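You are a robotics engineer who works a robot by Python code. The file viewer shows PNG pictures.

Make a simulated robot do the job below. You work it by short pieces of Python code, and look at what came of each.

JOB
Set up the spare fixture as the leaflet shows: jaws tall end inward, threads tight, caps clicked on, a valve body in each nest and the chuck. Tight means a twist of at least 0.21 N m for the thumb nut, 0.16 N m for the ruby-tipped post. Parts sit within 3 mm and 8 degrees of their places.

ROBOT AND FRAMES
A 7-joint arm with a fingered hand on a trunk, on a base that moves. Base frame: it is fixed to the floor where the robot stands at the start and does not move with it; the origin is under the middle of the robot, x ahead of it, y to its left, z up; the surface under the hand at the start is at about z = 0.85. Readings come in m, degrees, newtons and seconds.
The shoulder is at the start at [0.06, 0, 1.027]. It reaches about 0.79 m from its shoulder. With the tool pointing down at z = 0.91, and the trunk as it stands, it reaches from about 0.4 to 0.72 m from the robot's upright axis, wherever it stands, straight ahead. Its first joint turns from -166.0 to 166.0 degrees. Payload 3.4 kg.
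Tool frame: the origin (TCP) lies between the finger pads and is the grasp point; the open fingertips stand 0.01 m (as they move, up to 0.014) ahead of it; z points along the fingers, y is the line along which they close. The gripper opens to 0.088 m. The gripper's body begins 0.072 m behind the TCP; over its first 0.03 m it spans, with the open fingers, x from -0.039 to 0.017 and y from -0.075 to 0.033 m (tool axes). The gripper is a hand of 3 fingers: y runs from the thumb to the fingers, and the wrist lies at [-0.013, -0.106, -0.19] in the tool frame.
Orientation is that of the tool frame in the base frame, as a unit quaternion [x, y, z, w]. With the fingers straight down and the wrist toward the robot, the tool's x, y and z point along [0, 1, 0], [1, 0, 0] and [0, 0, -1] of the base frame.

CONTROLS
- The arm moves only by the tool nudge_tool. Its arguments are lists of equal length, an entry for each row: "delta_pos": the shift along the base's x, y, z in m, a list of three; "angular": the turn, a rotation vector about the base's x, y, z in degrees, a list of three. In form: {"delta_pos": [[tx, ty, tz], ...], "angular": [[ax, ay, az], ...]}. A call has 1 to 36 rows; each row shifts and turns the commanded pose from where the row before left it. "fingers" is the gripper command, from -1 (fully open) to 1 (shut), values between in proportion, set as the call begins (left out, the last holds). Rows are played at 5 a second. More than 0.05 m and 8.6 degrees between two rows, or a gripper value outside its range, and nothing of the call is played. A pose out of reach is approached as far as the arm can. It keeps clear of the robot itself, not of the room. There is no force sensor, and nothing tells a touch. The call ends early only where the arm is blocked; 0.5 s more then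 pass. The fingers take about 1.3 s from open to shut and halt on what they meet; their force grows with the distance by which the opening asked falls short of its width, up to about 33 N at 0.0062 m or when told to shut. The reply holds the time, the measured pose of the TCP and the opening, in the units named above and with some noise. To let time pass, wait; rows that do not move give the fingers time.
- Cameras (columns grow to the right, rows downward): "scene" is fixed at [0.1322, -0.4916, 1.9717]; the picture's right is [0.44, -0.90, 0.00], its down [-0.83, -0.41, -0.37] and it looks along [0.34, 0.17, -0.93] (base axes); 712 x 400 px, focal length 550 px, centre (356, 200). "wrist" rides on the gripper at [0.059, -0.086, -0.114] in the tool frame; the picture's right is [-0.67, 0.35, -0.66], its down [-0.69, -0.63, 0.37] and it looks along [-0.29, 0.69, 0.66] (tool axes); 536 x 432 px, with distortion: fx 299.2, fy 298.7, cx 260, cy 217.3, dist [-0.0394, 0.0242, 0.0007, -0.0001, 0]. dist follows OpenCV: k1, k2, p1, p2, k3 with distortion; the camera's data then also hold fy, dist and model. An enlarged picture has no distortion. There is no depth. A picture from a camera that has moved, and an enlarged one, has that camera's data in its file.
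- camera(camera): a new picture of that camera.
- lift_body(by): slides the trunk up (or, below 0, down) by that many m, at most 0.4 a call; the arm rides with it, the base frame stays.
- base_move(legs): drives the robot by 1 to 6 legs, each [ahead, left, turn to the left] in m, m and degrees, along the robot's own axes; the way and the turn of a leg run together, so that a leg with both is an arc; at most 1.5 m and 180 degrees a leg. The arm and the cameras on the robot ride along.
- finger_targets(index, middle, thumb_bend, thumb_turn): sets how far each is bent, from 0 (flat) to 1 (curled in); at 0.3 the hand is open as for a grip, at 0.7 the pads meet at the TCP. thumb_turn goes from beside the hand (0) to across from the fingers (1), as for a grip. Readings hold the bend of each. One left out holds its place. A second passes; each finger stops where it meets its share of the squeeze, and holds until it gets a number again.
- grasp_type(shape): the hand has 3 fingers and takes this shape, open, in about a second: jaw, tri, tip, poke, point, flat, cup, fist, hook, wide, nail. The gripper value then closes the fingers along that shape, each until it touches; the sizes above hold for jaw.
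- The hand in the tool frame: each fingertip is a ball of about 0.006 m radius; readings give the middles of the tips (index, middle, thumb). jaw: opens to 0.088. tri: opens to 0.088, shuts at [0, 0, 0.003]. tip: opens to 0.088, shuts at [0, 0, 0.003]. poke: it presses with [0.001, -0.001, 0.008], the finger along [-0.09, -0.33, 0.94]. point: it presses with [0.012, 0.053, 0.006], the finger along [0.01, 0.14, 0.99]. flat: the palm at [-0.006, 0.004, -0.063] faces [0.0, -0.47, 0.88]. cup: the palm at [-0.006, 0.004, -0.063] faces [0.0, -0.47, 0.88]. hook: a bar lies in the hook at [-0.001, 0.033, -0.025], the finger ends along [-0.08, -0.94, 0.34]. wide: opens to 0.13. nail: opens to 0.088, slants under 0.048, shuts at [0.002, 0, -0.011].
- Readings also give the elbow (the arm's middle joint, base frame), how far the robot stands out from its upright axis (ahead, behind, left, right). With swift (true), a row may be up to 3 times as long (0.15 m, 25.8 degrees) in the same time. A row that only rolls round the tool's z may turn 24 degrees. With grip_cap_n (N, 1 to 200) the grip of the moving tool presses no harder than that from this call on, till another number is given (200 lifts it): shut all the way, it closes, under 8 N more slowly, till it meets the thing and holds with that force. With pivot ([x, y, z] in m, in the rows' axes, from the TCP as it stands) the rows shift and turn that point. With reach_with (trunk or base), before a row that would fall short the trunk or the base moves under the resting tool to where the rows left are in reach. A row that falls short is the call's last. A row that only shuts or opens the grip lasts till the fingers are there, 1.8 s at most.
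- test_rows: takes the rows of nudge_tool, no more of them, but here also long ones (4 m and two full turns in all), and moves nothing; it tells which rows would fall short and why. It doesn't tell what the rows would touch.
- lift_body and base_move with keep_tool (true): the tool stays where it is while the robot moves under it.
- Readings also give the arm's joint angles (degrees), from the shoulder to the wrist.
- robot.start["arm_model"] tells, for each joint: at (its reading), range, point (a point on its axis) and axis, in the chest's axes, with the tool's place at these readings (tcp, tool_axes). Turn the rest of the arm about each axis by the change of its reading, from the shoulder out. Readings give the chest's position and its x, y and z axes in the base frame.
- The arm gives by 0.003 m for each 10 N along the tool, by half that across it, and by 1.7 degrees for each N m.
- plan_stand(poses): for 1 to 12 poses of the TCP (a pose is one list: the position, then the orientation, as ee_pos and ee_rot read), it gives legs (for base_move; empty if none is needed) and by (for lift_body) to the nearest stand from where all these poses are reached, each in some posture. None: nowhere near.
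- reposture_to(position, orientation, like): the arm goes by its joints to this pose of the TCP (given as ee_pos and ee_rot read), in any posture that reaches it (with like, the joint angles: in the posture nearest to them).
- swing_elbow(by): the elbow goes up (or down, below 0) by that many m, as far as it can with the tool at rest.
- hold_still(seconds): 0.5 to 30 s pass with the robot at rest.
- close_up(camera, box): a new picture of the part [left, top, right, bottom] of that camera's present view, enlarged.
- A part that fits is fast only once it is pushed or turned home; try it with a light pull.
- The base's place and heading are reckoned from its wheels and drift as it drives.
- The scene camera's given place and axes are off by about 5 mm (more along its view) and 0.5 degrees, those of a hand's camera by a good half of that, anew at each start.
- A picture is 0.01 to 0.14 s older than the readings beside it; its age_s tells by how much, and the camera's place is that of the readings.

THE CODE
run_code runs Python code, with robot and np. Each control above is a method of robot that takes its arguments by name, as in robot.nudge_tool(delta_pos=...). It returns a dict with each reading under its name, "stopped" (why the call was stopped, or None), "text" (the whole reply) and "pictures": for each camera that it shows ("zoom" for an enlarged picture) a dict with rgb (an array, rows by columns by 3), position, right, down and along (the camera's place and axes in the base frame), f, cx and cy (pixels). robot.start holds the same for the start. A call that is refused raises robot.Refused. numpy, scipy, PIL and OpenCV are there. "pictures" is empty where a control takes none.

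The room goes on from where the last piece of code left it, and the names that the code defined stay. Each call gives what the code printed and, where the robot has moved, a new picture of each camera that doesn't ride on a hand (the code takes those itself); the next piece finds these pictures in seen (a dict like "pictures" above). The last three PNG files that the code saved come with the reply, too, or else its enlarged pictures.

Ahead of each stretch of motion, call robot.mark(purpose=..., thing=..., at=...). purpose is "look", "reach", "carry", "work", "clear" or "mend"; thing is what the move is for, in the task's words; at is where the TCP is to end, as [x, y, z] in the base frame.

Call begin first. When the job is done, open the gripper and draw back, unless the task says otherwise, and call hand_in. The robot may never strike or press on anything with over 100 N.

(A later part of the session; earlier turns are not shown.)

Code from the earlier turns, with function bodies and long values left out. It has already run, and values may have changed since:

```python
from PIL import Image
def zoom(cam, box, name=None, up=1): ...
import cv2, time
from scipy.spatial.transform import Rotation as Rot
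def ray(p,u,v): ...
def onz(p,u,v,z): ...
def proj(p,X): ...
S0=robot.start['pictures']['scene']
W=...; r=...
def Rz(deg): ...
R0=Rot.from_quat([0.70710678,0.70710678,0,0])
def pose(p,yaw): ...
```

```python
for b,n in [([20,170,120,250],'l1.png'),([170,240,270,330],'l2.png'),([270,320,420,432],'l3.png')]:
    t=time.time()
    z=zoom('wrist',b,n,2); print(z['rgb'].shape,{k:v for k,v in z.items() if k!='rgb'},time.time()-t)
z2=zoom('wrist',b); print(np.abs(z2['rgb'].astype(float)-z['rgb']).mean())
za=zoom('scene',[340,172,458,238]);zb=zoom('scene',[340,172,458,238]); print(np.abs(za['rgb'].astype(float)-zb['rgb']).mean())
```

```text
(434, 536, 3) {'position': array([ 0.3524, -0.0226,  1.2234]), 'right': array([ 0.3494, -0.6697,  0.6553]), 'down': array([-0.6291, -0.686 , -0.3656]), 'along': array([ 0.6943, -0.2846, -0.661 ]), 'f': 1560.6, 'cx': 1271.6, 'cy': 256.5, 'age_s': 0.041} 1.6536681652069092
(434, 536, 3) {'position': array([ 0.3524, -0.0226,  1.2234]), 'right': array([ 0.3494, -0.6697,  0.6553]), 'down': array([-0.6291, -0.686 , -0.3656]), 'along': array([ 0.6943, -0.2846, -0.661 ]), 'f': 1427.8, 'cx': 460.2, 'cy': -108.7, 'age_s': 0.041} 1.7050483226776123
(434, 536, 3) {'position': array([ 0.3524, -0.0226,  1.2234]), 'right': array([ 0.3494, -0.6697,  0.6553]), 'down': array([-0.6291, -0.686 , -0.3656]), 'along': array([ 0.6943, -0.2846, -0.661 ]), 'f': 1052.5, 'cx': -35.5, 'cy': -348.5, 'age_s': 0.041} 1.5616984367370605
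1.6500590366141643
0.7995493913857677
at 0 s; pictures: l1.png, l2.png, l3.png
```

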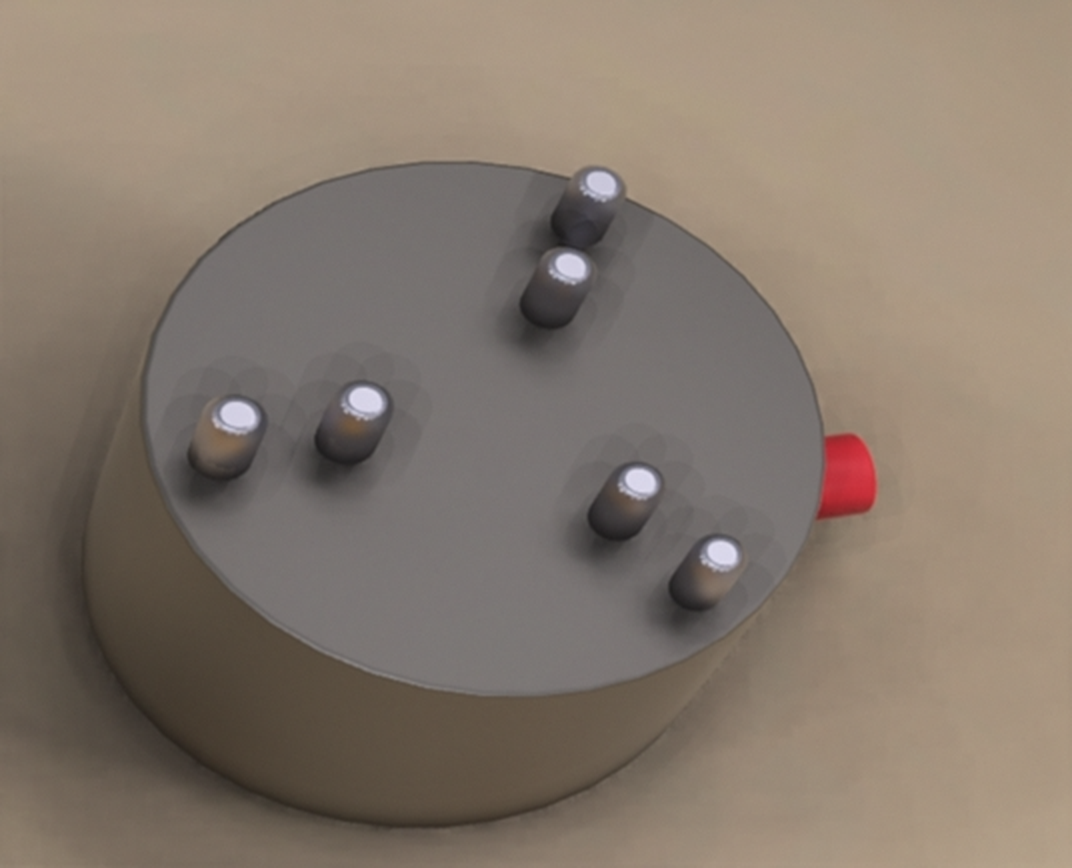

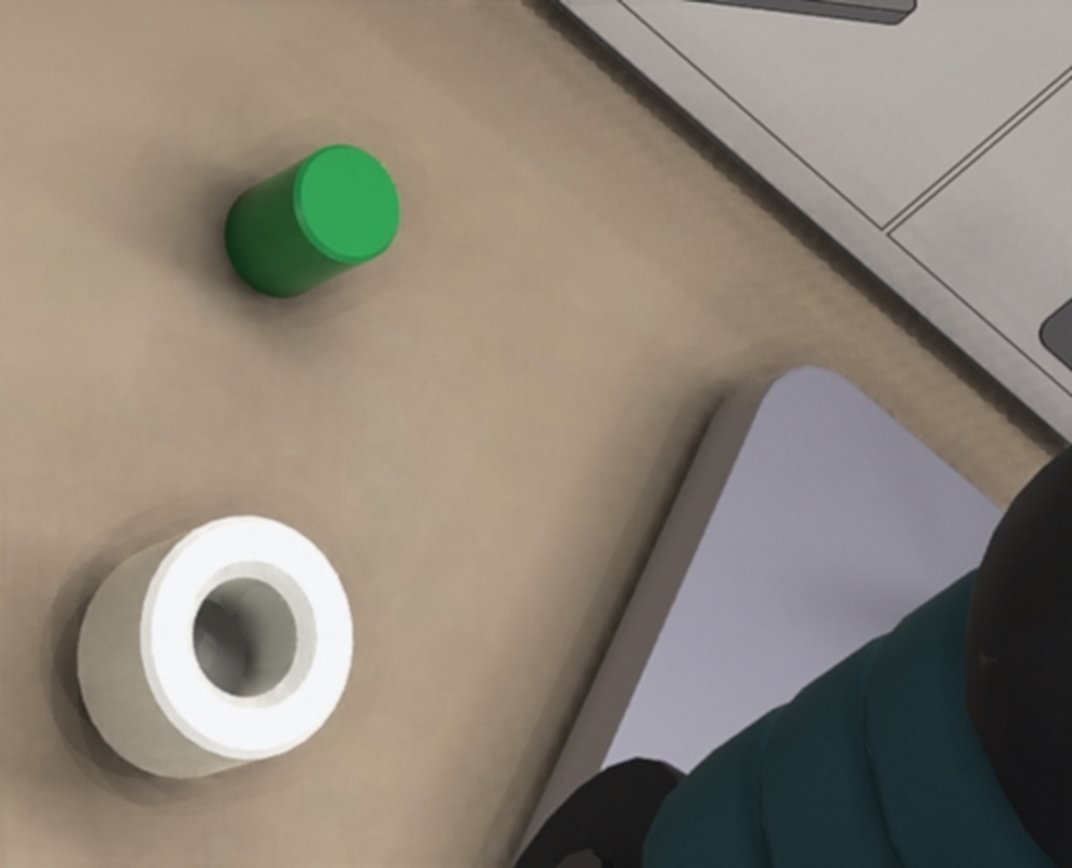

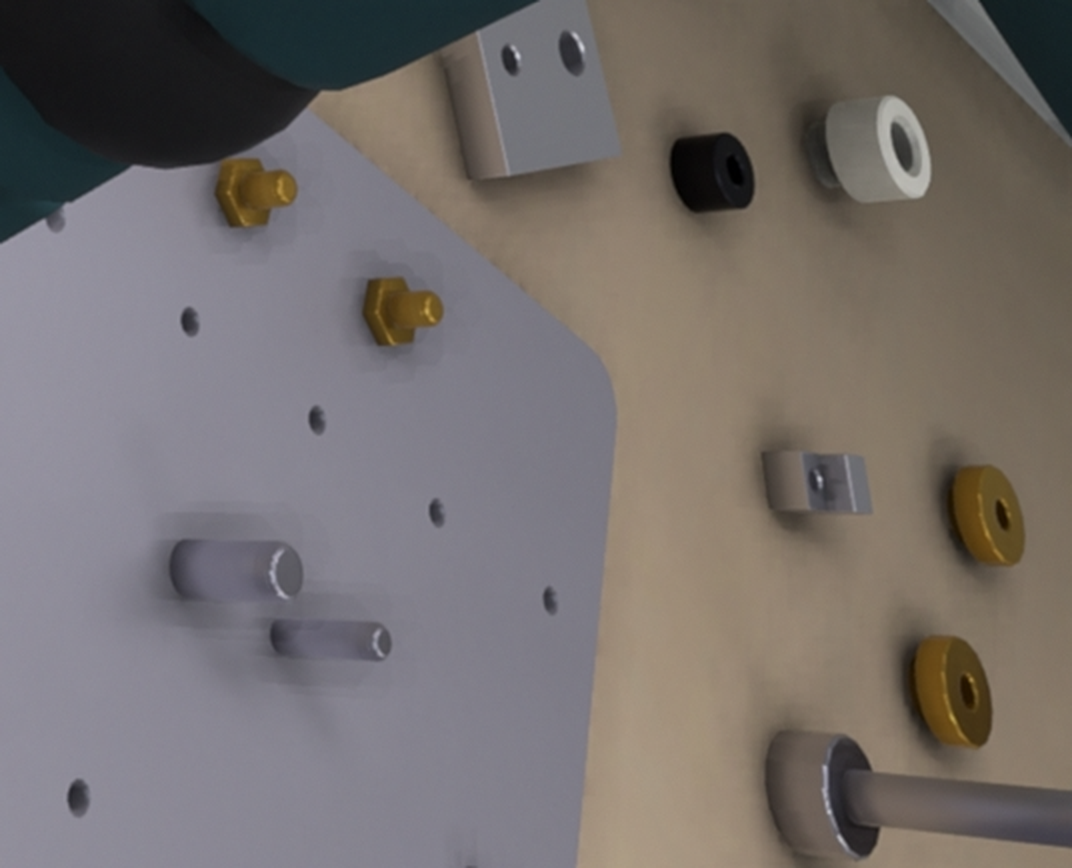

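```python
lib=r'''
import numpy as np, cv2, time, pickle
from PIL import Image
from scipy.spatial.transform import Rotation as Rot
from scipy.ndimage import map_coordinates, gaussian_filter1d
def orth(M):
    u,s,vt=np.linalg.svd(M); return u@vt
def camR(p): return orth(np.array([p['right'],p['down'],p['along']],float).T)  # cols = cam axes in base
def T4(R,t):
    T=np.eye(4); T[:3,:3]=R; T[:3,3]=t; return T
def inv(T): return T4(T[:3,:3].T,-T[:3,:3].T@T[:3,3])
def tf(T,X): return np.asarray(X,float)@T[:3,:3].T+T[:3,3]
def rv(v): return cv2.Rodrigues(np.asarray(v,float))[0]
def Rzm(d):
    c,s=np.cos(np.radians(d)),np.sin(np.radians(d)); return np.array([[c,-s,0],[s,c,0],[0,0,1.]])
def T6(v): return T4(rv(np.radians(v[3:6])),np.array(v[:3]))
'''
exec(lib); open('lib0.py','w').write(lib)
VIEWS={}
def addtile(vn,p,kind):
    if vn not in VIEWS: VIEWS[vn]=dict(kind=kind,T0=T4(camR(p),p['position']),tiles=[],name=vn)
    VIEWS[vn]['tiles'].append(dict(f=p['f'],fy=p.get('fy',p['f']),cx=p['cx'],cy=p['cy'],img=p['rgb']))
    return VIEWS[vn]['tiles'][-1]
def stile(vn,u,v,k=6):
    w,h=712/k,400/k
    l=min(max(u-w/2,0),712-w); t=min(max(v-h/2,0),400-h)
    return addtile(vn,zoom('scene',[int(round(l)),int(round(t)),int(round(l+w)),int(round(t+h))]),'scene')
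def wtile(vn,u,v,k=6):
    w,h=536/k,432/k
    l=min(max(u-w/2,0),536-w); t=min(max(v-h/2,0),432-h)
    return addtile(vn,zoom('wrist',[int(round(l)),int(round(t)),int(round(l+w)),int(round(t+h))]),'wrist')
t=time.time()
for (u,v) in [(200,190),(250,160),(350,175),(335,235),(400,200),(400,255),(400,285),(470,150),(490,190),(520,235),(530,280),(495,320),(545,330),(300,205)]:
    stile('s0',u,v)
for (u,v) in [(65,210),(190,285),(70,335),(15,295),(305,385),(310,345),(375,345),(395,400),(250,405),(345,400),(410,420)]:
    wtile('w0',u,v)
print(time.time()-t)
def savet(t,name,up=2):
    im=Image.fromarray(t['img']); im.resize((int(im.width*up),int(im.height*up)),Image.LANCZOS).save(name)
savet(VIEWS['s0']['tiles'][3],'l1.png');savet(VIEWS['w0']['tiles'][2],'l2.png');savet(VIEWS['w0']['tiles'][7],'l3.png')
```

```text
18.81649947166443
at 0 s; pictures: l1.png, l2.png, l3.png
```

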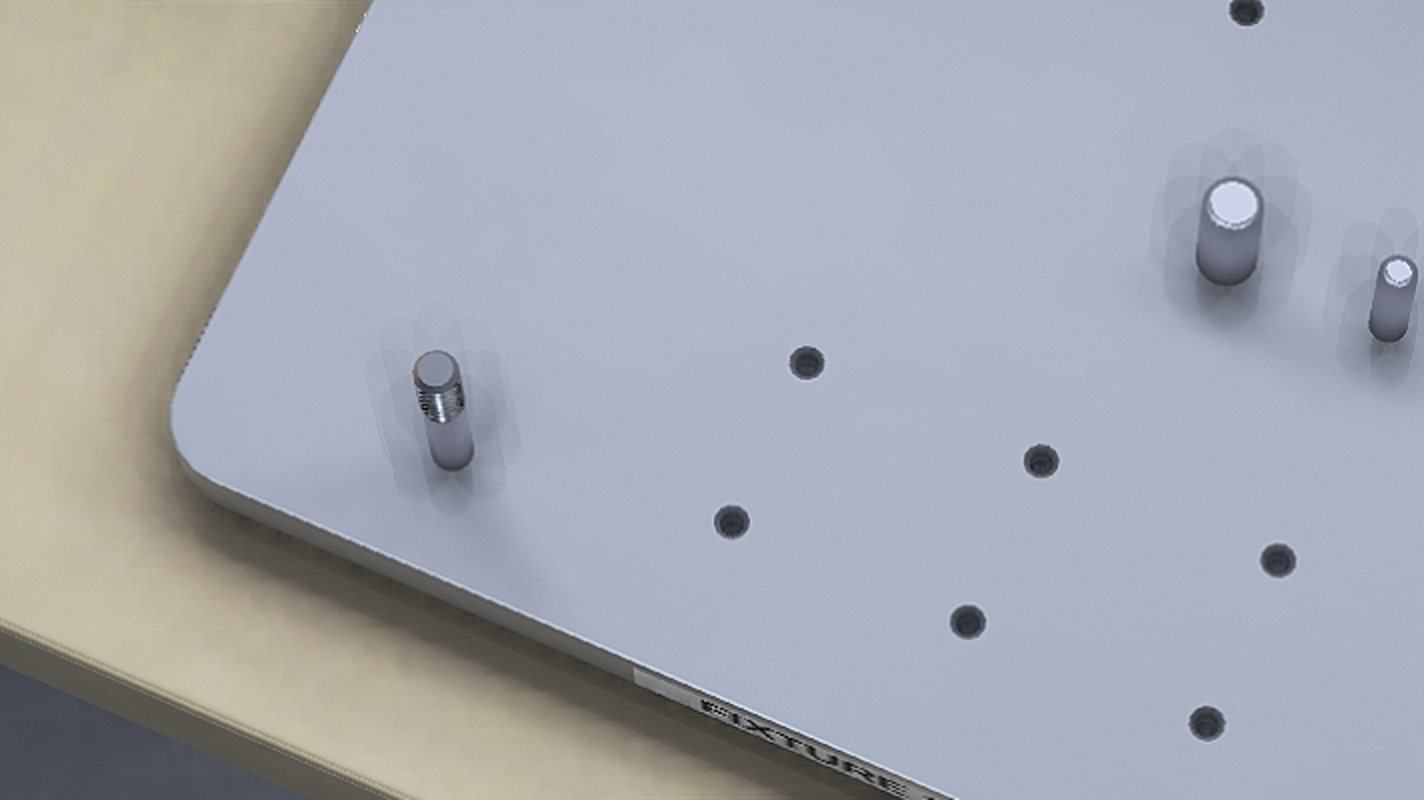

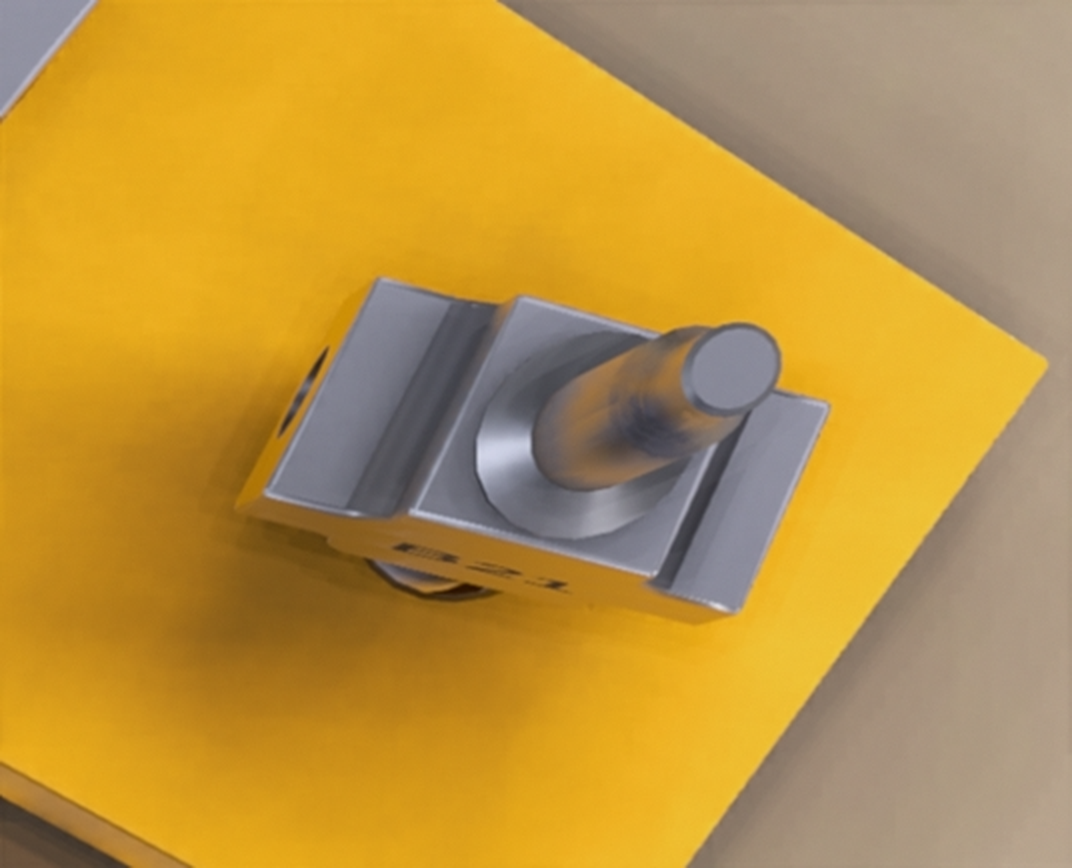

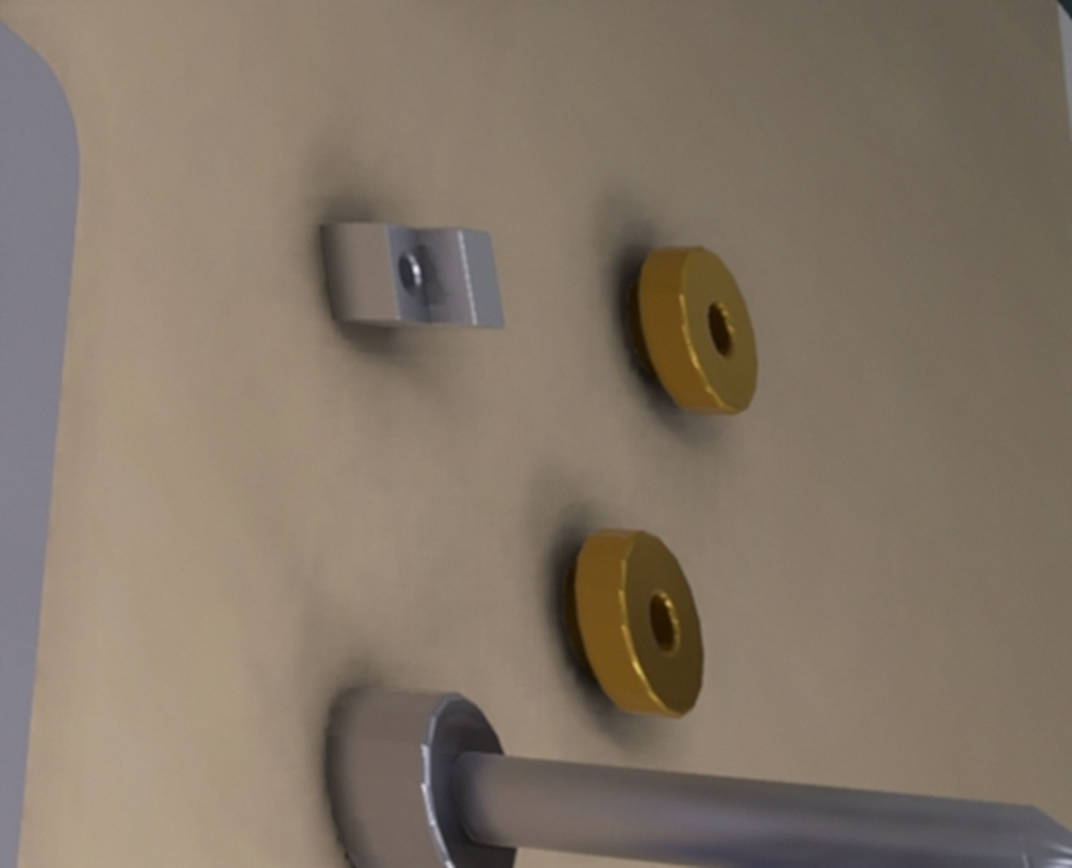

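```python
lib=r'''
P={}; PRI={}
def par(n,v,s=None):
    P[n]=float(v)
    if s is not None: PRI[n]=(float(v),s)
def par6(n,st,sr,v=(0,)*6):
    st=np.broadcast_to(st,3); sr=np.broadcast_to(sr,3)
    for i in range(3): par(f'{n}.{i}',v[i],st[i]); par(f'{n}.{i+3}',v[i+3],sr[i])
def g6(G,n): return np.array([G(f'{n}.{i}') for i in range(6)])
def GP(n): return P[n]
PIV=np.array([0.55,-0.4,0.86])
def Tstand(G,k):   # world from reported base frame at stand k
    if k==0: return np.eye(4)
    v=g6(G,f'B{k}'); R=rv(np.radians(v[3:])); return T4(R,PIV-R@PIV+v[:3])
TCAM0=None
def Ttool(G,V):   # world from tool for a wrist view
    return Tstand(G,V.get('stand',0))@V['Tt']@T6(g6(G,'V'+V['name']))
def Tcam(G,V):
    if V['kind']=='scene': return SC0@T6(g6(G,'S'))
    return Ttool(G,V)@TCAM0@T6(g6(G,'H'))
def nproj(Tc,X):
    Y=(np.asarray(X,float)-Tc[:3,3])@Tc[:3,:3]; return Y[...,:2]/Y[...,2:3]
def n2p(t,n): return np.stack([n[...,0]*t['f']+t['cx'],n[...,1]*t['fy']+t['cy']],-1)
def p2n(t,p):
    p=np.asarray(p,float); return np.stack([(p[...,0]-t['cx'])/t['f'],(p[...,1]-t['cy'])/t['fy']],-1)
def solve(blocks,free=None,iters=6,huber=1.0,verbose=False,cov=False):
    # blocks: list of functions G->residual (in sigmas)
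    deps=[]
    for b in blocks:
        s=set()
        def G(n): s.add(n); return P[n]
        b(G); deps.append([n for n in s if (free is None or free(n)) and not (n in PRI and PRI[n][1]==0)])
    names=sorted(set(sum(deps,[]))); ix={n:i for i,n in enumerate(names)}
    for it in range(iters):
        A=np.zeros((len(names),)*2); g=np.zeros(len(names)); cost=0
        for b,d in zip(blocks,deps):
            if not d: continue
            r=b(GP); J=np.zeros((len(r),len(d)))
            for j,n in enumerate(d):
                o=P[n]; P[n]=o+1e-6; J[:,j]=(b(GP)-r)/1e-6; P[n]=o
            w=1/(1+(r/huber)**2)*getattr(b,'w',1.0); I=[ix[n] for n in d]
            A[np.ix_(I,I)]+=J.T@(J*w[:,None]); g[I]+=J.T@(w*r); cost+=(w*r*r).sum()
        for n,i in ix.items():
            if n in PRI: m,s=PRI[n]; A[i,i]+=1/s**2; g[i]+=(P[n]-m)/s**2
            else: A[i,i]+=1e-3
        dx=-np.linalg.solve(A,g)
        for n,i in ix.items(): P[n]+=dx[i]
        if verbose: print(it,cost)
    if cov:
        C=np.linalg.inv(A); return {n:np.sqrt(C[i,i]) for n,i in ix.items()}
'''
exec(lib); open('lib1.py','w').write(lib)
SC0=VIEWS['s0']['T0']
st=robot.start
Tt0=T4(Rot.from_quat(st['ee_rot']).as_matrix(),st['ee_pos'])
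TCAM0=inv(Tt0)@VIEWS['w0']['T0']; print(TCAM0)
VIEWS['w0']['Tt']=Tt0; VIEWS['w0']['stand']=0
par6('S',[.004,.004,.008],.5); par6('H',.003,.3); par6('Vw0',.0003,.05)
def sz(box):
    l,t,r_,b=box; k=712/(r_-l); return dict(f=3315.6,fy=3315.6,cx=(356-l)*k,cy=200-((t+b)/2-200)*k)
sA=sz([340,172,458,238]); sB=sz([425,122,543,190]); sC=sz([465,200,583,266]); sD=sz([190,126,308,192])
for nm,b in (('sA',[340,172,458,238]),('sB',[425,122,543,190]),('sC',[465,200,583,266]),('sD',[190,126,308,192]),('sE',[450,280,590,360]),('sF',[140,158,258,224])):
    globals()[nm]=addtile('s0',zoom('scene',b),'scene')
wA=dict(f=1052.5,fy=1052.5,cx=-35.5,cy=-348.5); wB=dict(f=1427.8,fy=1427.8,cx=460.2,cy=-108.7); wC=dict(f=1560.6,fy=1560.6,cx=1271.6,cy=256.5)
C_={'h2':(sA,(474,371),wA,(190,321)),'h3':(sA,(706,466),wA,(317,420)),'h4':(sA,(940,561),wA,(437,512)),'h5':(sA,(1177,657),wA,(550,600)),'h6':(sA,(34,724),wA,(79,797)),
'nip1':(sA,(574,193),wA,(283,187)),'nip2':(sA,(860,306),wA,(430,309)),'pb':(sA,(461,565),wA,(287,571)),'ps':(sA,(626,632),wA,(383,642)),
'rs':(sB,(210,595),wA,(511,60)),'rb':(sB,(368,568),wA,(572,53)),'sp1':(sB,(780,683),wA,(735,172)),'nest3':(sB,(1232,584),wA,(903,147)),
'nut2':(sC,(1070,221),wA,(1003,513)),'nut1':(sC,(851,463),wA,(968,691)),'jaw2':(sC,(451,183),wA,(817,481)),
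'cap1':(sD,(1241,337),wB,(349,203)),'nest1':(sD,(1160,641),wB,(250,634)),'cp1':(sD,(328,265),wC,(640,482)),'cp2':(sD,(375,289),wC,(722,553))}
def ptblock(name,V,n,sig):
    def b(G): return (nproj(Tcam(G,V),[G(name+'.x'),G(name+'.y'),G(name+'.z')])-n)/sig
    return b
bl=[]
for k,(ts,ps,tw,pw) in C_.items():
    ns=p2n(ts,np.array(ps)/2); nw=p2n(tw,np.array(pw)/2)
    d=SC0[:3,:3]@np.r_[ns,1]; X=SC0[:3,3]+d*(0.87-SC0[2,3])/d[2]
    for a,v in zip('xyz',X): par('pt'+k+'.'+a,v)
    bl+= [ptblock('pt'+k,VIEWS['s0'],ns,0.7/3315),ptblock('pt'+k,VIEWS['w0'],nw,0.7/1100)]
solve(bl,iters=15,huber=3)
print(g6(GP,'S'),g6(GP,'H'))
for i,k in enumerate(C_): print(k,np.array([P['pt'+k+'.'+a] for a in 'xyz']),bl[2*i](GP),bl[2*i+1](GP))
```

```text
[[-0.6697 -0.686  -0.2846  0.0587]
 [ 0.3494 -0.6291  0.6943 -0.0853]
 [-0.6553  0.3656  0.661  -0.1141]
 [ 0.      0.      0.      1.    ]]
[ 0.0024 -0.0005  0.0035  0.0366  0.3922 -0.1773] [-0.0008 -0.0002 -0.0012 -0.0683  0.0844  0.0736]
h2 [ 0.5546 -0.3509  0.8685] [-0.0407  0.1518] [ 0.0844 -0.1549]
h3 [ 0.5564 -0.3956  0.8689] [-0.0566  0.2033] [ 0.1182 -0.214 ]
h4 [ 0.5583 -0.4402  0.8695] [-0.0071  0.0247] [ 0.0151 -0.0268]
h5 [ 0.5602 -0.4848  0.8699] [-0.0857  0.2921] [ 0.1846 -0.3274]
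h6 [ 0.4489 -0.317   0.909 ] [ 0.6949 -2.2397] [-0.854   1.3167]
nip1 [ 0.5878 -0.3541  0.883 ] [-0.1019  0.5216] [ 0.2712 -0.5677]
nip2 [ 0.5901 -0.4088  0.8838] [-0.2491  1.3707] [ 0.6735 -1.6603]
pb [ 0.5106 -0.3678  0.8961] [-0.0834  0.2487] [ 0.1396 -0.2321]
ps [ 0.5117 -0.3985  0.8969] [-0.2466  0.7644] [ 0.4256 -0.7272]
rs [ 0.6818 -0.4428  0.8655] [ 0.0417 -0.3692] [-0.2045  0.4918]
rb [ 0.7001 -0.4673  0.8657] [ 0.0471 -0.4718] [-0.2635  0.6586]
sp1 [ 0.7111 -0.5454  0.8683] [-0.0044  0.0366] [ 0.0225 -0.0525]
nest3 [ 0.7602 -0.6128  0.882 ] [-0.0165  0.1907] [ 0.1202 -0.2993]
nut2 [ 0.689  -0.7002  0.8676] [ 0.1181 -0.638 ] [-0.4531  1.0191]
nut1 [ 0.6287 -0.6804  0.8675] [ 0.0123 -0.0486] [-0.0357  0.067 ]
jaw2 [ 0.6472 -0.5993  0.8667] [ 0.0861 -0.4136] [-0.2769  0.5696]
cap1 [ 0.5745 -0.1278  0.8691] [-0.0087  0.0846] [ 0.0331 -0.0794]
nest1 [ 0.5111 -0.1468  0.8768] [-0.1697  0.6333] [ 0.273  -0.5023]
cp1 [0.5031 0.0185 0.8954] [ 0.0453 -0.365 ] [-0.1098  0.2547]
cp2 [0.5029 0.0084 0.8952] [ 0.0713 -0.5098] [-0.1567  0.3545]
at 0 s; pictures: 065_zoom.png, 066_zoom.png, 067_zoom.png
```

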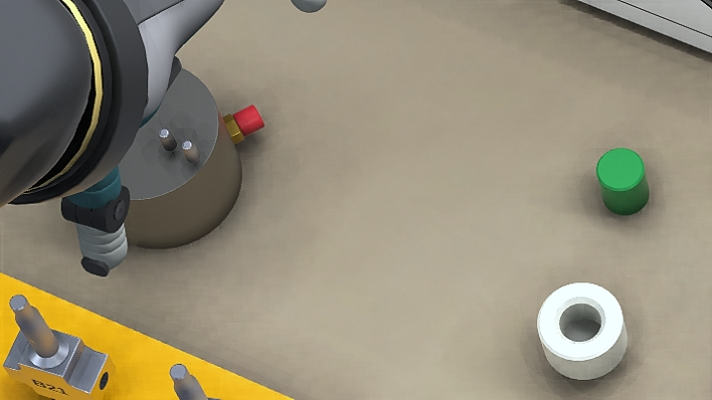

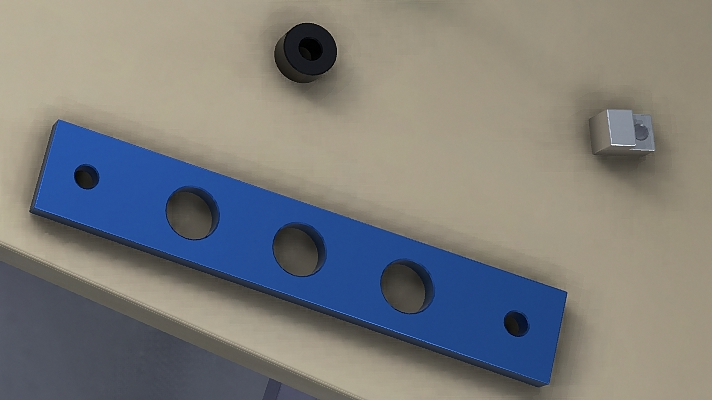

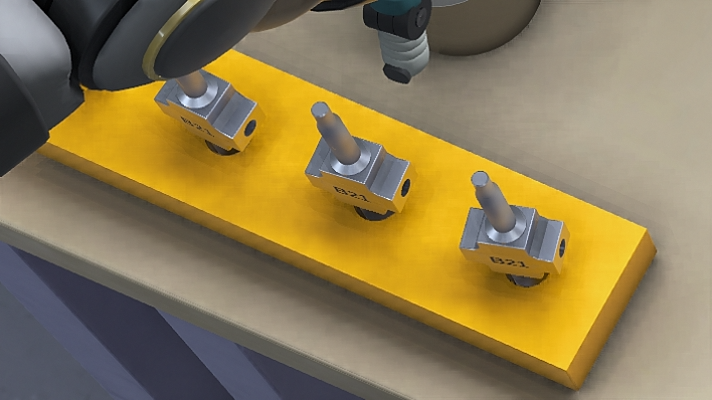

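```python
lib=r'''
class Geo:
    def __init__(s,cam): s.cam=cam; s.p=[]; s.t=[]; s.v=[]; s.solids=[]; s.tag=[]
    def add(s,p,t,v,tag): s.p.append(p); s.t.append(t); s.v.append(v); s.tag+= [tag]*len(p)
    def circ(s,x,y,z,r,mode='all',n=32,tag=''):
        a=(np.arange(n)+.5)*2*np.pi/n; c,sn=np.cos(a),np.sin(a)
        p=np.stack([x+r*c,y+r*sn,np.full(n,z)],1); t=np.stack([-sn,c,0*c],1)
        d=s.cam[:2]-p[:,:2]; f=(d[:,0]*c+d[:,1]*sn)/np.linalg.norm(d,axis=1)
        v=np.ones(n,bool) if mode=='all' else (f>0.05 if mode=='front' else f<-0.05)
        s.add(p,t,v,tag)
    def sil(s,x,y,r,z0,z1,n=6,tag=''):
        d=s.cam[:2]-[x,y]; D=np.linalg.norm(d); a0=np.arctan2(d[1],d[0]); da=np.arccos(min(r/D,1))
        z=z0+(z1-z0)*(np.arange(n)+.5)/n
        for sg in (1,-1):
            a=a0+sg*da; s.add(np.stack([np.full(n,x+r*np.cos(a)),np.full(n,y+r*np.sin(a)),z],1),np.tile([0,0,1.],(n,1)),np.ones(n,bool),tag)
    def seg(s,a,b,n=8,tag='',m=0.08):
        a=np.array(a,float); b=np.array(b,float); u=np.linspace(m,1-m,n)[:,None]
        s.add(a+(b-a)*u,np.tile((b-a)/np.linalg.norm(b-a),(n,1)),np.ones(n,bool),tag)
    def cyl(s,x,y,r,z0,z1,ch=0.0,n=32,tag='',bottom=True,top=True,ns=6):
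        if top: s.circ(x,y,z1-ch,r,'all' if ch==0 else 'back',n,tag+'top')
        if bottom: s.circ(x,y,z0,r,'front',n,tag+'bot')
        s.sil(x,y,r,z0,z1-ch,ns,tag+'sil'); s.solids.append(('c',x,y,r,z0,z1-ch))
    def box(s,x0,x1,y0,y1,z0,z1,n=8,tag='',bottom=True):
        c=[(x0,y0),(x1,y0),(x1,y1),(x0,y1)]
        for i in range(4):
            a,b=c[i],c[(i+1)%4]
            s.seg(a+(z1,),b+(z1,),n,tag+'top'); s.seg(a+(z0,),a+(z1,),max(3,n//2),tag+'vert',.2)
            if bottom: s.seg(a+(z0,),b+(z0,),n,tag+'bot')
        s.solids.append(('b',x0,x1,y0,y1,z0,z1))
    def out(s): return np.concatenate(s.p),np.concatenate(s.t),np.concatenate(s.v)
def occluded(solids,pts,cam,eps=0.00025,L=0.13):
    d=cam-pts; d/=np.linalg.norm(d,axis=1)[:,None]
    u=np.r_[np.arange(0.0005,0.02,0.0005),np.arange(0.02,L,0.0015)]
    Q=pts[:,None]+d[:,None]*u[None,:,None]; o=np.zeros(len(pts),bool)
    for so in solids:
        if so[0]=='c':
            _,x,y,r,z0,z1=so; m=((Q[...,0]-x)**2+(Q[...,1]-y)**2<(r-eps)**2)&(Q[...,2]>z0+eps)&(Q[...,2]<z1-eps)
        elif so[0]=='b':
            _,x0,x1,y0,y1,z0,z1=so; m=(Q[...,0]>x0+eps)&(Q[...,0]<x1-eps)&(Q[...,1]>y0+eps)&(Q[...,1]<y1-eps)&(Q[...,2]>z0+eps)&(Q[...,2]<z1-eps)
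        else:
            _,a,b,r=so; a=np.array(a); b=np.array(b); w=np.clip((Q-a)@(b-a)/max((b-a)@(b-a),1e-12),0,1); m=np.linalg.norm(Q-a-w[...,None]*(b-a),axis=-1)<r
        o|=m.any(1)
    return o
MODELS={}; OBJ={}
def newobj(name,model,xyz,yaw=0,parent='table',sp=(.02,.02,0),sr=(0,0,0),tilt=(0,0)):
    OBJ[name]=dict(model=model,parent=parent); par6(name,sp,sr,(xyz[0],xyz[1],xyz[2],tilt[0],tilt[1],yaw))
def Tloc(G,name):
    v=g6(G,name); return T4(rv(np.radians([v[3],v[4],0]))@Rzm(v[5]),v[:3])
def Tobj(G,name,V=None):
    pa=OBJ[name]['parent']
    if pa=='table': Tp=T4(np.eye(3),[0,0,G('tz')])
    elif pa=='tool': Tp=Ttool(G,V if V['kind']=='wrist' else VIEWS[V['with']])@FLIP
    else: Tp=Tobj(G,pa,V)
    return Tp@Tloc(G,name)
FLIP=T4(np.array([[0,1,0],[1,0,0],[0,0,-1.]]),[0,0,0])   # tool from "hand frame" (x thumb->fingers, y left, z up)
def geo(G,name,V):
    Tc=Tcam(G,V); To=Tobj(G,name,V); g=Geo(tf(inv(To),Tc[:3,3])); MODELS[OBJ[name]['model']](G,g); return g,To,Tc
def visible(name,V,occ=(),tags=None,skip=None):
    g,To,Tc=geo(GP,name,V); p,t,v=g.out(); v=v&~occluded(g.solids,p,g.cam); Pw=tf(To,p)
    if tags is not None: v&=np.array([any(k in x for k in tags) for x in g.tag])
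    if skip is not None: v&=np.array([not any(k in x for k in skip) for x in g.tag])
    for o in occ:
        if o==name: continue
        g2,T2,_=geo(GP,o,V); v&=~occluded(g2.solids,tf(inv(T2),Pw),g2.cam,eps=-0.0006)
    VW=V if V['kind']=='wrist' else VIEWS.get(V.get('with'))
    if VW is not None and VW.get('hand'):
        Ti=inv(Ttool(GP,VW)); v&=~occluded(VW['hand'],tf(Ti,Pw),tf(Ti,Tc[:3,3]),L=0.13 if V['kind']=='wrist' else 0.25)
    v&=tf(inv(Tc),Pw)[:,2]>0.02
    return Pw,t@To[:3,:3].T,v,Tc
MEAS={}
def measure(name,vn,S=5,occ=(),tags=None,skip=None,thr=3.0,sig=0.5):
    V=VIEWS[vn]; Pw,tw,v,Tc=visible(name,V,occ,tags,skip)
    n=nproj(Tc,Pw); tn=nproj(Tc,Pw+tw*1e-4)-n; tn/=np.linalg.norm(tn,axis=1)[:,None]+1e-15; nn=np.stack([-tn[:,1],tn[:,0]],1)
    best=np.full(len(n),-1); bs=np.zeros(len(n))
    for i,t in enumerate(V['tiles']):
        px=n2p(t,n); H,W=t['img'].shape[:2]; mg=np.minimum(np.minimum(px[:,0],W-px[:,0]),np.minimum(px[:,1],H-px[:,1]))
        sc=np.where(mg>S+4,t['f']+np.minimum(mg,50),0); u=sc>bs; best[u]=i; bs[u]=sc[u]
    I=[];M=[];F=[]
    s=np.arange(-S-2,S+2.01,0.25)
    for i,t in enumerate(V['tiles']):
        k=np.where(v&(best==i))[0]
        if not len(k): continue
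        px=n2p(t,n[k])-0.5
        Q=px[:,None,None]+nn[k][:,None,None]*s[None,:,None,None]+tn[k][:,None,None]*np.array([-1.5,-.5,.5,1.5])[None,None,:,None]
        pr=np.stack([map_coordinates(t['img'][...,c].astype(np.float32),[Q[...,1],Q[...,0]],order=1,mode='nearest').mean(2) for c in range(3)],-1)
        gr=np.linalg.norm(gaussian_filter1d(pr,2.5,axis=1,order=1,mode='nearest'),axis=-1)*4
        for a,kk in enumerate(k):
            g=gr[a]; pk=np.where((g[1:-1]>g[:-2])&(g[1:-1]>=g[2:])&(np.abs(s[1:-1])<=S)&(g[1:-1]>thr))[0]+1
            if not len(pk): continue
            j=pk[np.argmax(g[pk]**0.7*np.exp(-0.5*(s[pk]/(0.6*S))**2))]
            off=s[j]+0.25*0.5*(g[j-1]-g[j+1])/(g[j-1]-2*g[j]+g[j+1])
            I.append(kk); M.append(n[kk]+nn[kk]*off/t['f']); F.append(t['f'])
    if not I: MEAS.pop((name,vn),None); return None
    I=np.array(I); M=np.array(M); F=np.array(F); N=nn[I]
    def b(G):
        g,To,Tc=geo(G,name,V); p=np.concatenate(g.p)[I]
        return ((nproj(Tc,tf(To,p))-M)*N).sum(1)*F/sig
    b.M=M; b.sig=sig; b.w=min(1.0,25/len(I))**0.5*0.5; b.nvis=int((v&(best>=0)).sum())
    MEAS[(name,vn)]=b; return b
def fit(pairs,free=None,Ss=(10,5,3),extra=(),cov=False,quiet=False,**kw):
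    for S in Ss:
        bl=[b for b in (measure(p[0],p[1],S,**{**kw,**(p[2] if len(p)>2 else {})}) for p in pairs) if b is not None]
        c=solve(bl+list(extra),free,iters=4,huber=max(1.5,S*0.6),cov=cov)
    if not quiet:
        for p in pairs:
            b=MEAS.get((p[0],p[1]))
            if b is None: print(p[:2],'none'); continue
            r=b(GP)*b.sig; print(p[:2],'n',len(r),'/',b.nvis,'med|r| %.2f px'%np.median(np.abs(r)),'inl %.2f'%(np.abs(r)<1).mean())
    return c
def only(*pre): return lambda n: any(n==p or n.startswith(p+'.') for p in pre)
def overlay(vn,names,center=None,half=None,size=700,occ=(),tile=None,dots=True):
    V=VIEWS[vn]; Tc=Tcam(GP,V); L=[]
    for nm in names:
        Pw,tw,v,_=visible(nm,V,occ); L.append(nproj(Tc,Pw[v]))
    if center is None:
        A=L[0] if len(L[0]) else nproj(Tc,Pw); c=(A.min(0)+A.max(0))/2; h=(A.max(0)-A.min(0)).max()*0.65
    else:
        c=nproj(Tc,center); h=half/np.linalg.norm(np.array(center)-Tc[:3,3])
    f=size/2/h; out=np.zeros((size,size,3),np.uint8)
    for t in sorted(V['tiles'],key=lambda t:t['f']):
        k=t['f']/f; ky=t['fy']/f
        Mx=np.array([[k,0,t['cx']+c[0]*t['f']+k*(0.5-size/2)-0.5],[0,ky,t['cy']+c[1]*t['fy']+ky*(0.5-size/2)-0.5]])
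        w=cv2.warpAffine(t['img'],Mx,(size,size),flags=cv2.INTER_CUBIC|cv2.WARP_INVERSE_MAP,borderMode=cv2.BORDER_REPLICATE)
        m=cv2.warpAffine(np.ones(t['img'].shape[:2],np.uint8),Mx,(size,size),flags=cv2.INTER_NEAREST|cv2.WARP_INVERSE_MAP)>0
        out[m]=w[m]
    if dots:
      for j,A in enumerate(L):
        for q in (A-c)*f+size/2-0.5:
            if np.abs(q).max()<1e4: cv2.circle(out,(int(q[0]*16),int(q[1]*16)),24,[(255,0,0),(0,255,0),(255,0,255),(0,255,255)][j%4],-1,cv2.LINE_AA,4)
    global LASTOV; LASTOV=dict(f=f,fy=f,cx=size/2-c[0]*f,cy=size/2-c[1]*f)
    return out
def sheet(ims,name,cols=3):
    h,w=ims[0].shape[:2]; rows=-(-len(ims)//cols); o=np.zeros((rows*h,min(cols,len(ims))*w,3),np.uint8)
    for i,im in enumerate(ims): o[i//cols*h:i//cols*h+h,i%cols*w:i%cols*w+w]=im
    Image.fromarray(o).save(name)
def bp(vn,t,px,z):
    Tc=Tcam(GP,VIEWS[vn]); d=Tc[:3,:3]@np.r_[p2n(t,px),1]; return Tc[:3,3]+d*(z-Tc[2,3])/d[2]
'''
exec(lib); open('lib2.py','w').write(lib)
bl=[b for i,b in enumerate(bl) if i//2!=4]
def flat(G): return np.array([G('pt%s.z'%k)-G('pth2.z') for k in('h3','h4','h5')]+[G('ptnest1.z')-G('ptnest3.z'),G('ptnut1.z')-G('ptnut2.z')])/0.0002
solve(bl+[flat],iters=15,huber=3)
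print(g6(GP,'S'),g6(GP,'H'))
for i,k in enumerate(C_): print(k,np.array([P['pt'+k+'.'+a] for a in 'xyz']))
zp=P['pth2.z']
s2=dict(f=1373.7,fy=1373.7,cx=308.5,cy=150.0)
hp=np.array([bp('s0',s2,q,zp) for q in [(319,137),(366,156),(414,176),(463,196),(512,216),(275,230),(324,250),(373,271),(423,291),(473,312),(260,263),(309,283),(358,304),(408,325),(459,347),
  (287,76),(202,248),(362,208),(397,222),(466,276),(386,126),(445,149)]])
d=hp[4]-hp[0]; yaw=np.degrees(np.arctan2(d[0],-d[1])); print(yaw)
print((hp-hp[17])@Rzm(yaw)*1000, hp[17])
for q in [(160,210),(225,78),(300,58),(500,134),(538,226),(490,330),(400,356),(200,276)]: print((bp('s0',s2,q,zp)-hp[17])@Rzm(yaw)*1000)
```

```text
[ 0.0018 -0.0011  0.0023  0.004   0.2757 -0.0908] [-0.0007  0.0002 -0.001   0.0288 -0.1342  0.2586]
h2 [ 0.5536 -0.3481  0.8676]
h3 [ 0.5555 -0.3929  0.8676]
h4 [ 0.5576 -0.4376  0.8676]
h5 [ 0.5595 -0.4823  0.8676]
h6 [ 0.4489 -0.317   0.909 ]
nip1 [ 0.5868 -0.3515  0.882 ]
nip2 [ 0.5893 -0.4062  0.8822]
pb [ 0.5097 -0.3652  0.8951]
ps [ 0.5109 -0.3959  0.8955]
rs [ 0.6811 -0.4403  0.8635]
rb [ 0.6996 -0.4649  0.8635]
sp1 [ 0.7107 -0.5432  0.8655]
nest3 [ 0.7603 -0.6109  0.8785]
nut2 [ 0.689  -0.6986  0.8636]
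nut1 [ 0.6286 -0.6787  0.8636]
jaw2 [ 0.6469 -0.5972  0.8634]
cap1 [ 0.5727 -0.1254  0.8707]
nest1 [ 0.5095 -0.1443  0.8785]
cp1 [0.5004 0.0192 0.9007]
cp2 [0.5002 0.0093 0.9001]
2.414425005924244
[[  45.0755   59.7158    0.    ]
 [  45.2798   15.456     0.    ]
 [  44.9784  -29.4624    0.    ]
 [  45.0272  -74.6575    0.    ]
 [  45.0755 -119.3477    0.    ]
 [ -48.0074   59.5484    0.    ]
 [ -47.4454   14.5831    0.    ]
 [ -47.6926  -30.2258    0.    ]
 [ -46.8016  -74.9569    0.    ]
 [ -46.7145 -119.5112    0.    ]
 [ -79.6366   59.0219    0.    ]
 [ -78.9068   14.4821    0.    ]
 [ -78.9716  -29.9075    0.    ]
 [ -78.7018  -74.5449    0.    ]
 [ -78.8807 -119.7324    0.    ]
 [  87.103   109.044     0.    ]
 [ -87.4328  109.0802    0.    ]
 [   0.        0.        0.    ]
 [   0.4502  -32.049     0.    ]
 [ -20.2085 -102.9301    0.    ]
 [  78.3023   10.4872    0.    ]
 [  79.0733  -44.5628    0.    ]] [ 0.5091 -0.3648  0.8676]
[-71.3249 156.2816   0.    ]
[ 63.0668 158.3258   0.    ]
[107.9078 105.7034   0.    ]
[111.6078 -83.1249   0.    ]
[  45.6154 -142.6691    0.    ]
[ -55.2655 -137.8361    0.    ]
[-105.3818  -78.4144    0.    ]
[-110.2224  100.062     0.    ]
at 0 s; pictures: none, as the robot has not moved
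```

```python
def dims(pre,s=0.002,**kw):
    for k,v in kw.items(): par(f'{pre}.{k}',v/1000,s)
par('tz',0.85,0.003)
dims('pl',h=16,a=110,b=150,x1=45,x2=-47,x3=-79,y0=50,dy=45,hr=3,sx=87.3,sy=100,sr=4,sh=40,pby=-9,psy=-41,px=0,pbr=5.5,psr=3.5,ph=28,qx=-20,qy=-112,qr=4,qh=10,nx=78.5,ny1=1.5,ny2=-53.5,nr=3.5,nh=14.5,nb=4.5)
def m_plate(G,g):
    D=lambda k:G('pl.'+k); h=D('h'); a,b=D('a'),D('b')
    for x in (D('x1'),D('x2'),D('x3')):
        for i in range(5): g.circ(x,D('y0')-i*D('dy'),h,D('hr'),n=12,tag='hole')
    for s in(1,-1):
        g.seg((s*a,-b,h),(s*a,b,h),24,'edge'); g.seg((-a,s*b,h),(a,s*b,h),20,'edge')
        g.seg((s*a,-b,0),(s*a,b,0),12,'foot'); g.seg((-a,s*b,0),(a,s*b,0),12,'foot')
    g.solids.append(('b',-a,a,-b,b,0,h))
    for s,t in((1,'studF'),(-1,'studN')): g.cyl(s*D('sx'),D('sy'),D('sr'),h,h+D('sh'),ch=0.0008,n=16,tag=t)
    g.cyl(D('px'),D('pby'),D('pbr'),h,h+D('ph'),ch=0.001,n=16,tag='pinB'); g.cyl(D('px'),D('psy'),D('psr'),h,h+D('ph'),ch=0.001,n=16,tag='pinS')
    g.cyl(D('qx'),D('qy'),D('qr'),h,h+D('qh'),ch=0.0008,n=16,tag='pstud',ns=3)
    for k in '12': g.cyl(D('nx'),D('ny'+k),D('nr'),h+D('nb'),h+D('nh'),ch=0.001,n=16,tag='nip'+k,bottom=False,ns=3)
dims('sp',r=10.5,h=16,hr=4.5)
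def m_sp(G,g):
    D=lambda k:G('sp.'+k); g.cyl(0,0,D('r'),0,D('h'),n=40,ch=0.0003); g.circ(0,0,D('h'),D('hr'),n=20,tag='hole')
dims('ne',r=15,h=28.5,z0=9,sr=10.5,hr=7.2,ch=1)
def m_nest(G,g):
    D=lambda k:G('ne.'+k); g.cyl(0,0,D('r'),D('z0'),D('h'),ch=D('ch'),n=48); g.cyl(0,0,D('sr'),0,D('z0'),top=False,tag='spig',ns=3); g.circ(0,0,D('h')-0.002,D('hr'),n=24,tag='hole')
dims('nu',r=15,h=13,z0=4,sr=10,hr=4.5)
def m_nut(G,g):
    D=lambda k:G('nu.'+k); g.cyl(0,0,D('r'),D('z0'),D('h'),ch=0.0006,n=48,ns=4); g.circ(0,0,D('h'),D('hr'),n=16,tag='hole')
dims('ca',r=8.5,h=20)
def m_cap(G,g):
    D=lambda k:G('ca.'+k); g.cyl(0,0,D('r'),0,D('h'),ch=0.0006,n=40)
dims('po',r=14,h=15,sr=6,sh=90,H=112,br=3.2,s=0.005)
def m_post(G,g):
    D=lambda k:G('po.'+k); g.cyl(0,0,D('r'),0,D('h'),ch=0.0006,n=40,ns=4,tag='base'); g.cyl(0,0,D('sr'),D('h'),D('sh'),top=False,ns=12,n=16,tag='shaft')
    c=np.array([0,0,D('H')]); d=g.cam-c; d/=np.linalg.norm(d); u=np.cross(d,[0,0,1.]); u/=np.linalg.norm(u); w=np.cross(d,u); a=np.arange(16)*np.pi/8
    g.add(c+D('br')*(np.cos(a)[:,None]*u+np.sin(a)[:,None]*w),-np.sin(a)[:,None]*u+np.cos(a)[:,None]*w,np.ones(16,bool),'ruby')
dims('ri',a=28,b=28,h=13,yb=15.5,ys=-15.5,rb=6.3,rs=4.3)
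def m_riser(G,g):
    D=lambda k:G('ri.'+k); g.box(-D('a'),D('a'),-D('b'),D('b'),0,D('h'),n=12); g.circ(0,D('yb'),D('h'),D('rb'),n=20,tag='hole'); g.circ(0,D('ys'),D('h'),D('rs'),n=16,tag='hole')
dims('ch',r=29,h=41,r1=14,r2=24,pr=2.5,ph=9)
def m_chuck(G,g):   # red fitting toward local -x
    D=lambda k:G('ch.'+k); g.cyl(0,0,D('r'),0,D('h'),n=64,tag='body')
    for a in (0,120,240):
        for r in (D('r1'),D('r2')): g.cyl(r*np.cos(np.radians(a)),r*np.sin(np.radians(a)),D('pr'),D('h'),D('h')+D('ph'),ch=0.001,n=12,ns=2,tag='pin')
dims('ja',a=11,b=6.8,h1=13,h2=21,xs=-1,hx=5,hr=3.2)
def m_jaw(G,g):   # tall end toward local -x
    D=lambda k:G('ja.'+k); a,b,h1,h2,xs=D('a'),D('b'),D('h1'),D('h2'),D('xs')
    pr=[(-a,0),(a,0),(a,h1),(xs,h1),(xs,h2),(-a,h2)]
    for i in range(6):
        p,q=pr[i],pr[(i+1)%6]
        for s in(1,-1): g.seg((p[0],s*b,p[1]),(q[0],s*b,q[1]),6,'bot' if i==0 else 'e',.15)
        g.seg((p[0],-b,p[1]),(p[0],b,p[1]),6,'bot' if i<2 else 'e',.15)
    g.circ(D('hx'),0,h1,D('hr'),n=12,tag='hole'); g.solids+=[('b',-a,a,-b,b,0,h1),('b',-a,xs,-b,b,0,h2)]
dims('ra',a=105,b=18.5,h=10,sx=87.3,sr=4.8,nx=43.5,nr=11)
def m_rail(G,g):  # long along local x
    D=lambda k:G('ra.'+k); g.box(-D('a'),D('a'),-D('b'),D('b'),0,D('h'),n=16)
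    for s in(1,-1): g.circ(s*D('sx'),0,D('h'),D('sr'),n=16,tag='hole')
    for s in(1,0,-1): g.circ(s*D('nx'),0,D('h'),D('nr'),n=24,tag='hole')
MODELS.update(plate=m_plate,sp=m_sp,nest=m_nest,nut=m_nut,cap=m_cap,post=m_post,riser=m_riser,chuck=m_chuck,jaw=m_jaw,rail=m_rail)
pt=lambda k:np.array([P['pt'+k+'.'+a] for a in 'xyz'])
c=hp[17]+Rzm(2.41)@[0,0.009,0]; newobj('plate','plate',[c[0],c[1],0],2.41,sr=(0,0,5)); P['pl.h']=zp-0.85
for k,m in (('sp1','sp'),('nest1','nest'),('nest3','nest'),('nut1','nut'),('nut2','nut'),('cap1','cap')): newobj(k,m,[*pt(k)[:2],0])
h=lambda q:np.array(q)/2
def xy(t,q,z): return bp('s0',t,h(q),0.85+z)[:2]
def ang(d): return np.degrees(np.arctan2(d[1],d[0]))
newobj('sp2','sp',[*xy(sE,(621,97),.0155),0]); newobj('nest2','nest',[*xy(sB,(341,108),.0285),0])
newobj('cap2','cap',[*bp('s0',S0|{'fy':550},(529,268.5),0.87)[:2],0])
newobj('post','post',[*xy(sC,(405,567),.015),0])
a,b=pt('rb')[:2],pt('rs')[:2]; newobj('riser','riser',[*(a+b)/2,0],ang(a-b)-90,sr=(0,0,5)); print(np.linalg.norm(a-b))
a,b=xy(sE,(173,352),.01),xy(sE,(1033,647),.01); newobj('rail','rail',[*(a+b)/2,0],ang(a-b),sr=(0,0,5)); print(np.linalg.norm(a-b))
for k,t,q1,q2 in (('jaw1',sB,(810,290),(874,277)),('jaw2',sC,(451,183),(521,171)),('jaw3',sE,(1281,263),(1242,255))):
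    a,b=xy(t,q1,.013),xy(t,q2,.021); newobj(k,'jaw',[*(a*.55+b*.45),0],ang(a-b),sr=(0,0,10)); print(k,np.linalg.norm(a-b))
pins=np.array([bp('w0',wC,h(q),0.9004) for q in [(640,482),(722,553),(365,401),(236,415),(570,266),(600,184)]]); c=pins.mean(0); print(c,np.linalg.norm(pins-c,axis=1),[ang(q-c) for q in pins])
newobj('chuck','chuck',[c[0],c[1],0],ang(pins[3]-c),sr=(0,0,5))
ALL=['sp1','sp2','nest1','nest2','nest3','nut1','nut2','cap1','cap2','post','riser','rail','jaw1','jaw2','jaw3','chuck']
sheet([overlay('s0',[k],size=350) for k in ALL],'l1.png',4)
sheet([overlay('w0',[k],size=350) for k in ['sp1','nest1','nest3','nut1','nut2','cap1','post','riser','jaw2','chuck']],'l2.png',4)
sheet([overlay('s0',['plate'],size=1200,half=0.19,center=[0.51,-0.356,0.867])],'l3.png')
```

```text
0.030739022476993963
0.17525168019341736
jaw1 0.010337192204052012
jaw2 0.01035448216973655
jaw3 0.010860963137766933
[0.5012 0.0328 0.9004] [0.0135 0.0234 0.0134 0.0235 0.0135 0.0233] [np.float64(-92.7748763891813), np.float64(-92.47511752060146), np.float64(147.34896601085208), np.float64(147.11962157948327), np.float64(27.35699774628893), np.float64(27.387810555822927)]
at 0 s; pictures: l1.png, l2.png, l3.png
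```

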